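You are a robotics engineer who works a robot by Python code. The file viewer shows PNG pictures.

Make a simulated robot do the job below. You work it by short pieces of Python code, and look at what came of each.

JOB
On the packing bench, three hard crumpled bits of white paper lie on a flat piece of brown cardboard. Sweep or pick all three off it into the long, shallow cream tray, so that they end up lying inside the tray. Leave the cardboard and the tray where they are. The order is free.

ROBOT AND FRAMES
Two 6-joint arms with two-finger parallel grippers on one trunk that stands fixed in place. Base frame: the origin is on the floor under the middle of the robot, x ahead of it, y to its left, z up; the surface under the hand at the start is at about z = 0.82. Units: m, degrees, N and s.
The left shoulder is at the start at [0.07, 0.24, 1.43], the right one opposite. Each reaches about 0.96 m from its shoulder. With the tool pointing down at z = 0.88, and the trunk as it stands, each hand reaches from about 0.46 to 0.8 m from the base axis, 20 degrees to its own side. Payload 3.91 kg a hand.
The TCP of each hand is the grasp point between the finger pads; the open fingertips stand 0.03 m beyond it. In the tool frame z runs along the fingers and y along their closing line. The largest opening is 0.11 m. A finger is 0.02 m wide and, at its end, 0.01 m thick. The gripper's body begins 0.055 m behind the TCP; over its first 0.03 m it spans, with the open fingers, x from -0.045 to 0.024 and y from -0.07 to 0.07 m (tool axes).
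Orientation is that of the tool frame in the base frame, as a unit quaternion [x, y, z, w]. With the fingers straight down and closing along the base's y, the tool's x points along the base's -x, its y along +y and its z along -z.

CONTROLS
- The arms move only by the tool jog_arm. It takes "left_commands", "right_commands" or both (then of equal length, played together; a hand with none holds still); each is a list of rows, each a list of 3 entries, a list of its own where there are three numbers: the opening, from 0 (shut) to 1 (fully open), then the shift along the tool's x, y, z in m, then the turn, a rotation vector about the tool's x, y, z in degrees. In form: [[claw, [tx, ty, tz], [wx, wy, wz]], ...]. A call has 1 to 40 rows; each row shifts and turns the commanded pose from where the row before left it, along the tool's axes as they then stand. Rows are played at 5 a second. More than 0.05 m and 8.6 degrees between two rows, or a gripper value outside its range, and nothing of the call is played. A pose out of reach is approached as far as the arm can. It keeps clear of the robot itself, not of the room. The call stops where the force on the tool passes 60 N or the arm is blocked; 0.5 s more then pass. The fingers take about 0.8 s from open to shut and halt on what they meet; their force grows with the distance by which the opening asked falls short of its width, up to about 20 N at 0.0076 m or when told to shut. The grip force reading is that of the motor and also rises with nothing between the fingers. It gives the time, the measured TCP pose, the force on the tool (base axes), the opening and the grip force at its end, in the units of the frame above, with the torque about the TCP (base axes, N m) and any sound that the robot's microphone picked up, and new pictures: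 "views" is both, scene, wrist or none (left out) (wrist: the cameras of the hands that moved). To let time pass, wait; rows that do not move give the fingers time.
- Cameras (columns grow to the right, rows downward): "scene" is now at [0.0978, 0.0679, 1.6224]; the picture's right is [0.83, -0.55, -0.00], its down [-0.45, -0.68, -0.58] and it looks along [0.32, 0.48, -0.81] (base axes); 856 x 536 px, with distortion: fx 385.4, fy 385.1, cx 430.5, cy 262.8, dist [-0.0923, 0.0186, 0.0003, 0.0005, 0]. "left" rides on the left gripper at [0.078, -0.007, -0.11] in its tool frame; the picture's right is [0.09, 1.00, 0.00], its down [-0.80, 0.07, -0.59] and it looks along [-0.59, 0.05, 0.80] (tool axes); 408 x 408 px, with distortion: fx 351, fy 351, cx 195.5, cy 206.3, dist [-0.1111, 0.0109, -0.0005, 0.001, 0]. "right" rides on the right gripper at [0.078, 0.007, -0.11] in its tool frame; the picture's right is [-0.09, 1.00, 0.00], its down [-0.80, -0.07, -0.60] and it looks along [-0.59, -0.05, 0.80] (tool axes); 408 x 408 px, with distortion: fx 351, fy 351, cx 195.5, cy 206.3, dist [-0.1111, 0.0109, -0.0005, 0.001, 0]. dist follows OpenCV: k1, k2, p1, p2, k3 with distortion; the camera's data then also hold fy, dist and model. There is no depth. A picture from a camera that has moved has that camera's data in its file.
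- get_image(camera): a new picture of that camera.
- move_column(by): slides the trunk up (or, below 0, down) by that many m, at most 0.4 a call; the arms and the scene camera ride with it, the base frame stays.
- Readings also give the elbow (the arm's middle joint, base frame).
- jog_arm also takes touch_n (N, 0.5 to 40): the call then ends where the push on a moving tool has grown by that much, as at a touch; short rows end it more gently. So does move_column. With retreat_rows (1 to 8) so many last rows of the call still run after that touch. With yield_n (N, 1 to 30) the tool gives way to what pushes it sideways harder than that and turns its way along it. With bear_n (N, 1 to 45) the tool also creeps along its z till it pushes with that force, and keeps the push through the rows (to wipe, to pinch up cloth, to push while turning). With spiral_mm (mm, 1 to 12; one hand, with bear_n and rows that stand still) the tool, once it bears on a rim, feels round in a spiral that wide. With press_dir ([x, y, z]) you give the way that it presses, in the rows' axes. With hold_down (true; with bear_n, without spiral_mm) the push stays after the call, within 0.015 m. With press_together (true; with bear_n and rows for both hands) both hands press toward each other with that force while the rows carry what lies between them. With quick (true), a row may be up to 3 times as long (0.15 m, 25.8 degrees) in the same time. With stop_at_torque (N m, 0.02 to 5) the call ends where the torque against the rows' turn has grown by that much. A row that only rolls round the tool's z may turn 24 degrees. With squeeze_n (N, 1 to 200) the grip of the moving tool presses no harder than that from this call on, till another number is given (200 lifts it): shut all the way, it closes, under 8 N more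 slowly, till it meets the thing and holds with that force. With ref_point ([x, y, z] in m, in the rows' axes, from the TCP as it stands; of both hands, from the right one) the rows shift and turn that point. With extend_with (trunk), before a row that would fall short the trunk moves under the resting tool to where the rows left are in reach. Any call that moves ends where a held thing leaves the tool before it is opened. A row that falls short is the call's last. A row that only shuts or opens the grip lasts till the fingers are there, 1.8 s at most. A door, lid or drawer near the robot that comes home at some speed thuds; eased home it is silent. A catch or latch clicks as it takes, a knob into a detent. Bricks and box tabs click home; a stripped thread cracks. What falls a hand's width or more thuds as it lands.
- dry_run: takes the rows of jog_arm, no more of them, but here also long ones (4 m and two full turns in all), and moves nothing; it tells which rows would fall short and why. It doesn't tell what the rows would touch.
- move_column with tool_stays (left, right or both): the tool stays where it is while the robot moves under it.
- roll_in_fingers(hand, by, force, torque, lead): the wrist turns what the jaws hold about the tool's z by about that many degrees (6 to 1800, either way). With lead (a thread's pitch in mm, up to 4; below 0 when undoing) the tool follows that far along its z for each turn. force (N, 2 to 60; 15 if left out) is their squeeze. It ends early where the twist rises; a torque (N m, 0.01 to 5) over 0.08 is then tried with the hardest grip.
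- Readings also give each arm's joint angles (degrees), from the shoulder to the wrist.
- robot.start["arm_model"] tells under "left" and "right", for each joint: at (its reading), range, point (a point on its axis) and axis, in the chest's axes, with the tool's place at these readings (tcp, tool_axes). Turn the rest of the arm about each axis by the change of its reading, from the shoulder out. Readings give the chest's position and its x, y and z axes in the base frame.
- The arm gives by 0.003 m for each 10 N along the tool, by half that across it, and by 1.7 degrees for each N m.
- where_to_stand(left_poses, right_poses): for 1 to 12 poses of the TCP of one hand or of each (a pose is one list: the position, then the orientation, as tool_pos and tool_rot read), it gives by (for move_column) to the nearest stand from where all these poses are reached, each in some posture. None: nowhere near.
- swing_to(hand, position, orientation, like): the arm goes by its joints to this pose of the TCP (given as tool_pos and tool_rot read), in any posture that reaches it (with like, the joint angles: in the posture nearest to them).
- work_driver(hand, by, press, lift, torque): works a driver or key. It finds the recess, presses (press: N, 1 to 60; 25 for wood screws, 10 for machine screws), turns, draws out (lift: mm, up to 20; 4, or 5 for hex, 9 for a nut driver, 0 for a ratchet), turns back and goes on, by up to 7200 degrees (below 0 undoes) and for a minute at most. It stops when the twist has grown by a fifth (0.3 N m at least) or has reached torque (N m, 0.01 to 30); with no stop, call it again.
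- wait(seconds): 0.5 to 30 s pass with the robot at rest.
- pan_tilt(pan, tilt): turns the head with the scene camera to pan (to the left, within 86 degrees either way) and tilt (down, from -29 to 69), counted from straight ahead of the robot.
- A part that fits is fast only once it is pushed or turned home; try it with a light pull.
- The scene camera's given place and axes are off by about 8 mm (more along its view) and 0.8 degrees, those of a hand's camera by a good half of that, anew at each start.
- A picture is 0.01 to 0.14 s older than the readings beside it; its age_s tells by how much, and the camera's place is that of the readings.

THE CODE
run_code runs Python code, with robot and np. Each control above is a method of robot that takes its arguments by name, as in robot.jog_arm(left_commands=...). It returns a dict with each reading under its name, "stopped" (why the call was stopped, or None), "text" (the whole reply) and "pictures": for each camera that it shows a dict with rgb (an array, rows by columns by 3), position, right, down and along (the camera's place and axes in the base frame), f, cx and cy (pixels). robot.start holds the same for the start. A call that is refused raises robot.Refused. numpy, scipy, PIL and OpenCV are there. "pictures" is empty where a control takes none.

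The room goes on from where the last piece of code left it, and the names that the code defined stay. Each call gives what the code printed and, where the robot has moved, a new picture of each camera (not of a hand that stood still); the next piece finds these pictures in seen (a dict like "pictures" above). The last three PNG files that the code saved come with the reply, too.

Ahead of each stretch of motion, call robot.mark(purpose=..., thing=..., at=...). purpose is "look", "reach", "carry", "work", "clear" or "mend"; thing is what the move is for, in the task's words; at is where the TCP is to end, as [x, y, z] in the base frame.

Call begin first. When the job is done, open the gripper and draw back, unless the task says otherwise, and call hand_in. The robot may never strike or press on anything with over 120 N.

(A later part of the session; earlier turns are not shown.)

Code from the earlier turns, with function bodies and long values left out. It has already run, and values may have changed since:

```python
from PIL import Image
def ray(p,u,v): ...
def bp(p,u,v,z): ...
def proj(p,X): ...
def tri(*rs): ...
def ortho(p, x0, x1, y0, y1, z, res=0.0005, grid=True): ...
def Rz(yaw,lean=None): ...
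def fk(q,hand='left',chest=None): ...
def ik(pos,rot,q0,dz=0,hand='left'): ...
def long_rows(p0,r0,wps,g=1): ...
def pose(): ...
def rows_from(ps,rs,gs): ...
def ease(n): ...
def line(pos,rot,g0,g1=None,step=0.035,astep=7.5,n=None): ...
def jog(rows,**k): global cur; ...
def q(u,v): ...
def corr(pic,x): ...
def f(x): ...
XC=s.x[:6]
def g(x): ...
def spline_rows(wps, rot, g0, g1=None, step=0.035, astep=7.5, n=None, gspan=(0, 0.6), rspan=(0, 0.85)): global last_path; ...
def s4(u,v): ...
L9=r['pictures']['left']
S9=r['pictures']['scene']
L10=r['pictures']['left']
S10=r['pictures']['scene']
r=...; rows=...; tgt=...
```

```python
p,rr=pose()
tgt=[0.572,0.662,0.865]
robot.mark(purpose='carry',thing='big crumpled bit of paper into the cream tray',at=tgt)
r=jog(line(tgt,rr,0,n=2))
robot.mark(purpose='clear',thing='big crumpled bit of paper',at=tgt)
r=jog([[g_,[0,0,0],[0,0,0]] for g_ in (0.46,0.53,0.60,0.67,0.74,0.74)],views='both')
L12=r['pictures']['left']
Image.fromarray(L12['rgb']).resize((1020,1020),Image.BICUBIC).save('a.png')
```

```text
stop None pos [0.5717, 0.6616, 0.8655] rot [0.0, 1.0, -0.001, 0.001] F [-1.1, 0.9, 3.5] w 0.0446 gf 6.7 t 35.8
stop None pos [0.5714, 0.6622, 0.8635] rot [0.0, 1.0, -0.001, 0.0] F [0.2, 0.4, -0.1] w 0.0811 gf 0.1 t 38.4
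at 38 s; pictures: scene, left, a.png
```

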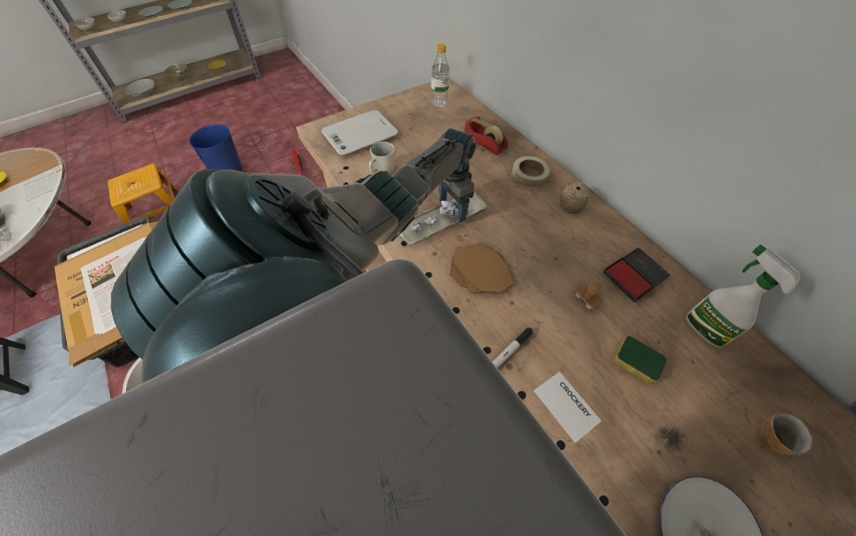

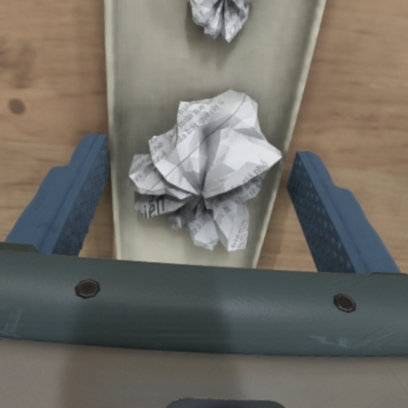

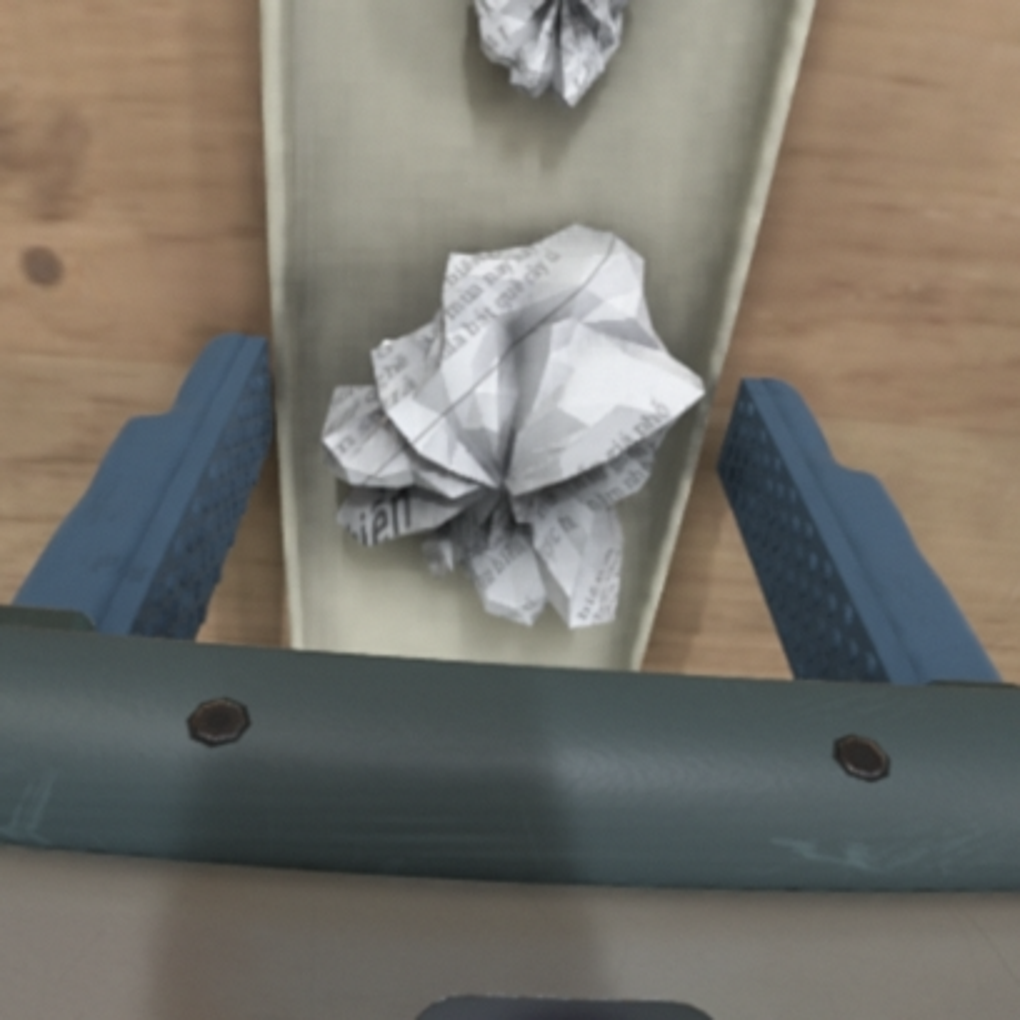

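```python
tgt=[0.45,0.65,1.02]
robot.mark(purpose='clear',thing='cream tray with the three bits of paper',at=tgt)
r=jog(spline_rows([[0.571,0.662,0.99],tgt],Rz(0),0.74,1.0,gspan=(0.1,0.6)),views='both')
L13=r['pictures']['left'];S13=r['pictures']['scene']
Image.fromarray(L13['rgb']).resize((1020,1020),Image.BICUBIC).save('a.png')
Image.fromarray(ortho(corr(L13,XC),0.35,0.72,0.45,0.78,0.828,0.0005)).save('b.png')
Image.fromarray(S13['rgb']).crop((390,180,530,310)).resize((1120,1040),Image.BICUBIC).save('c.png')
```

```text
stop None pos [0.4519, 0.6479, 1.0204] rot [0.0, 1.0, 0.001, -0.001] F [0.3, -0.5, -0.2] w 0.1099 gf 0.1 t 41.0
at 41 s; pictures: scene, left, a.png, b.png, c.png
```

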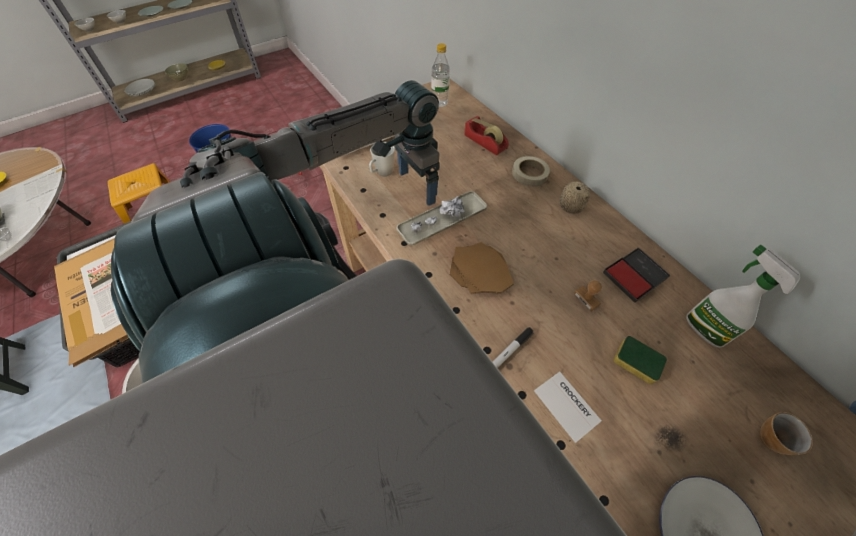

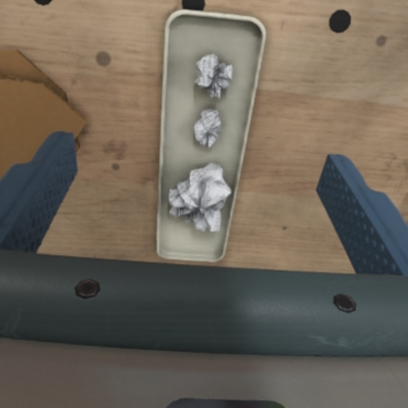

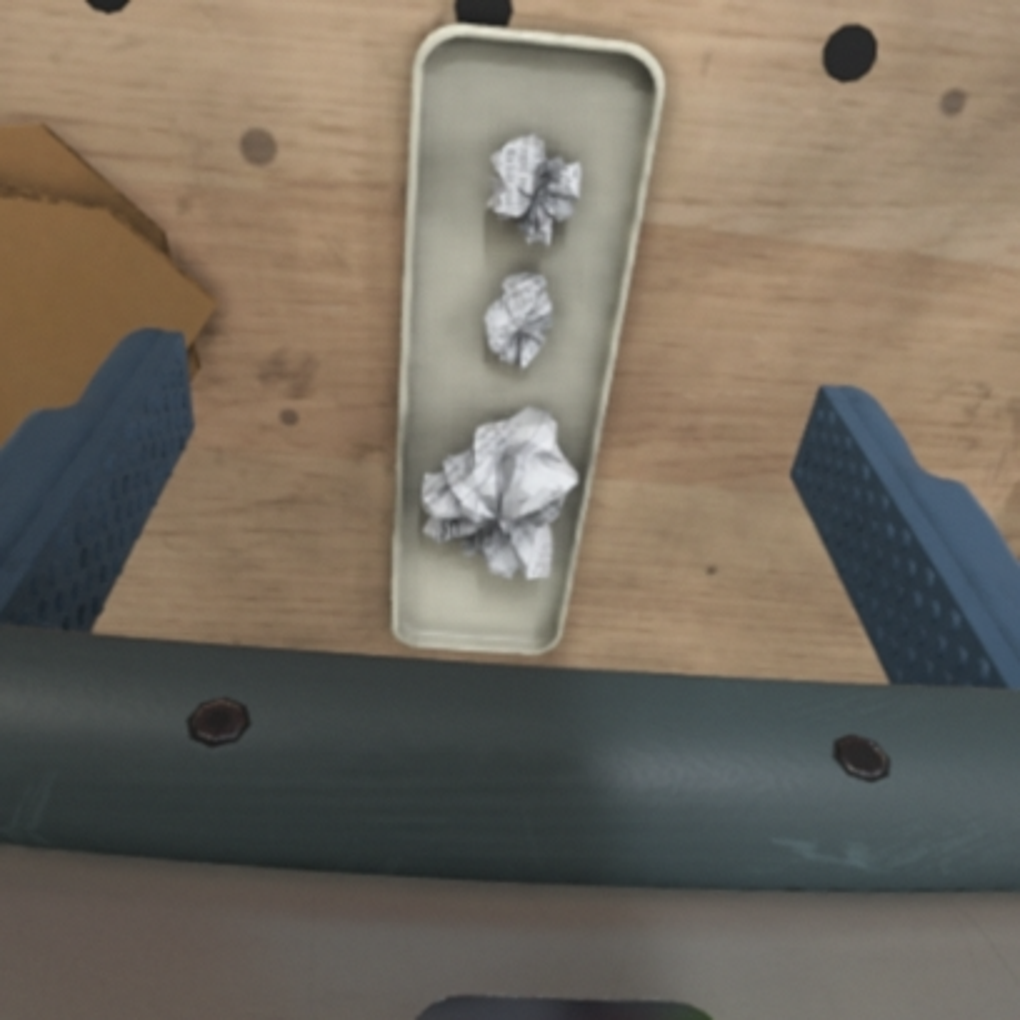

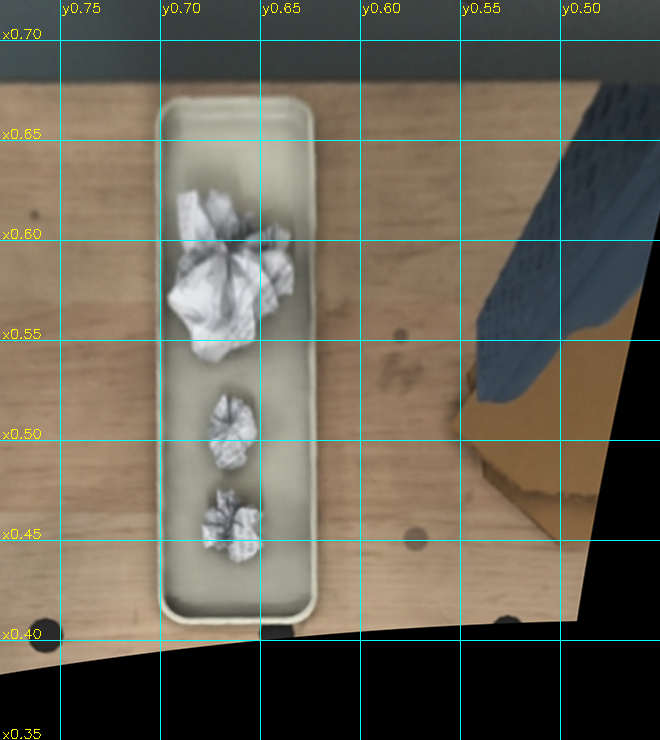

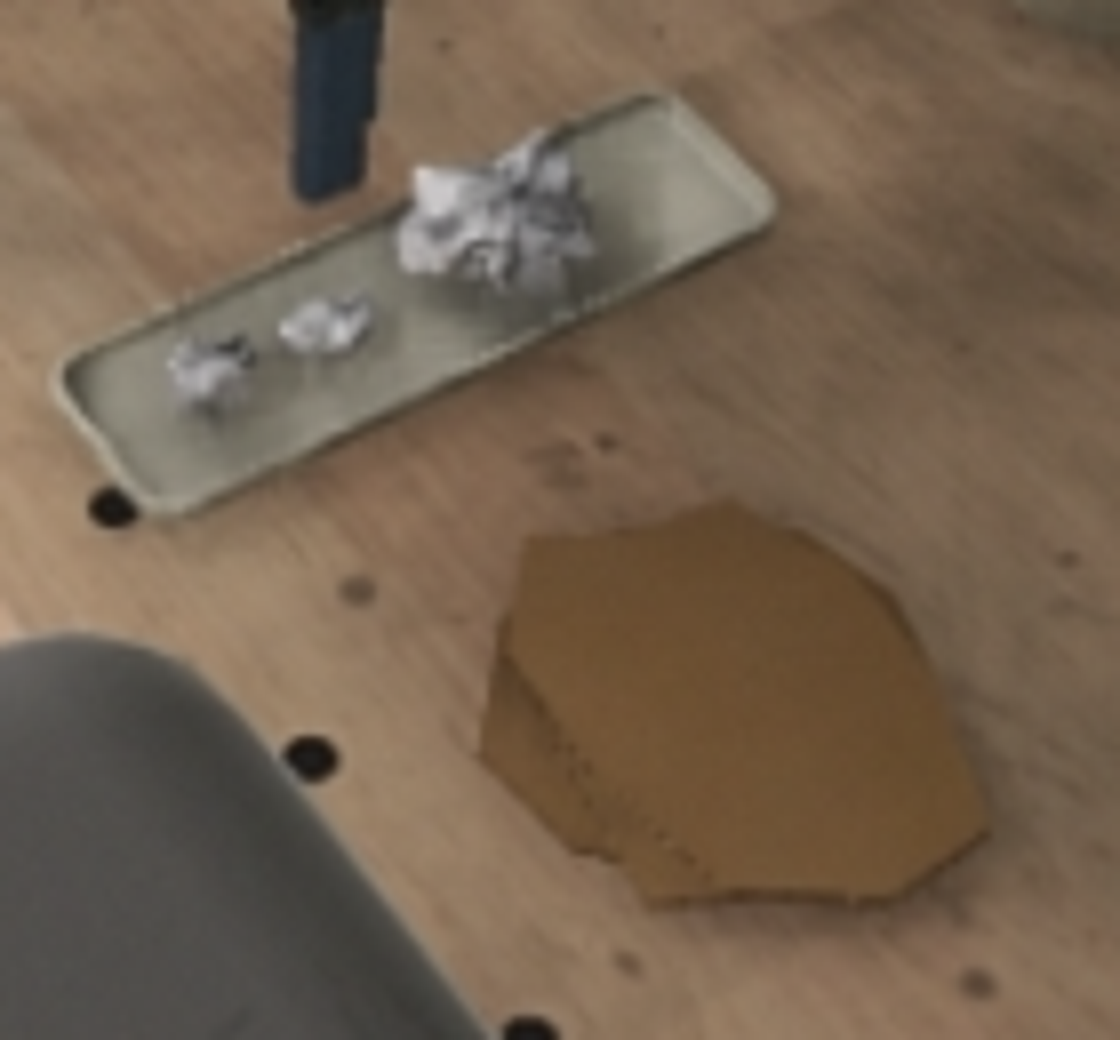

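Request:
hand_in()

```text
Handed in.
```

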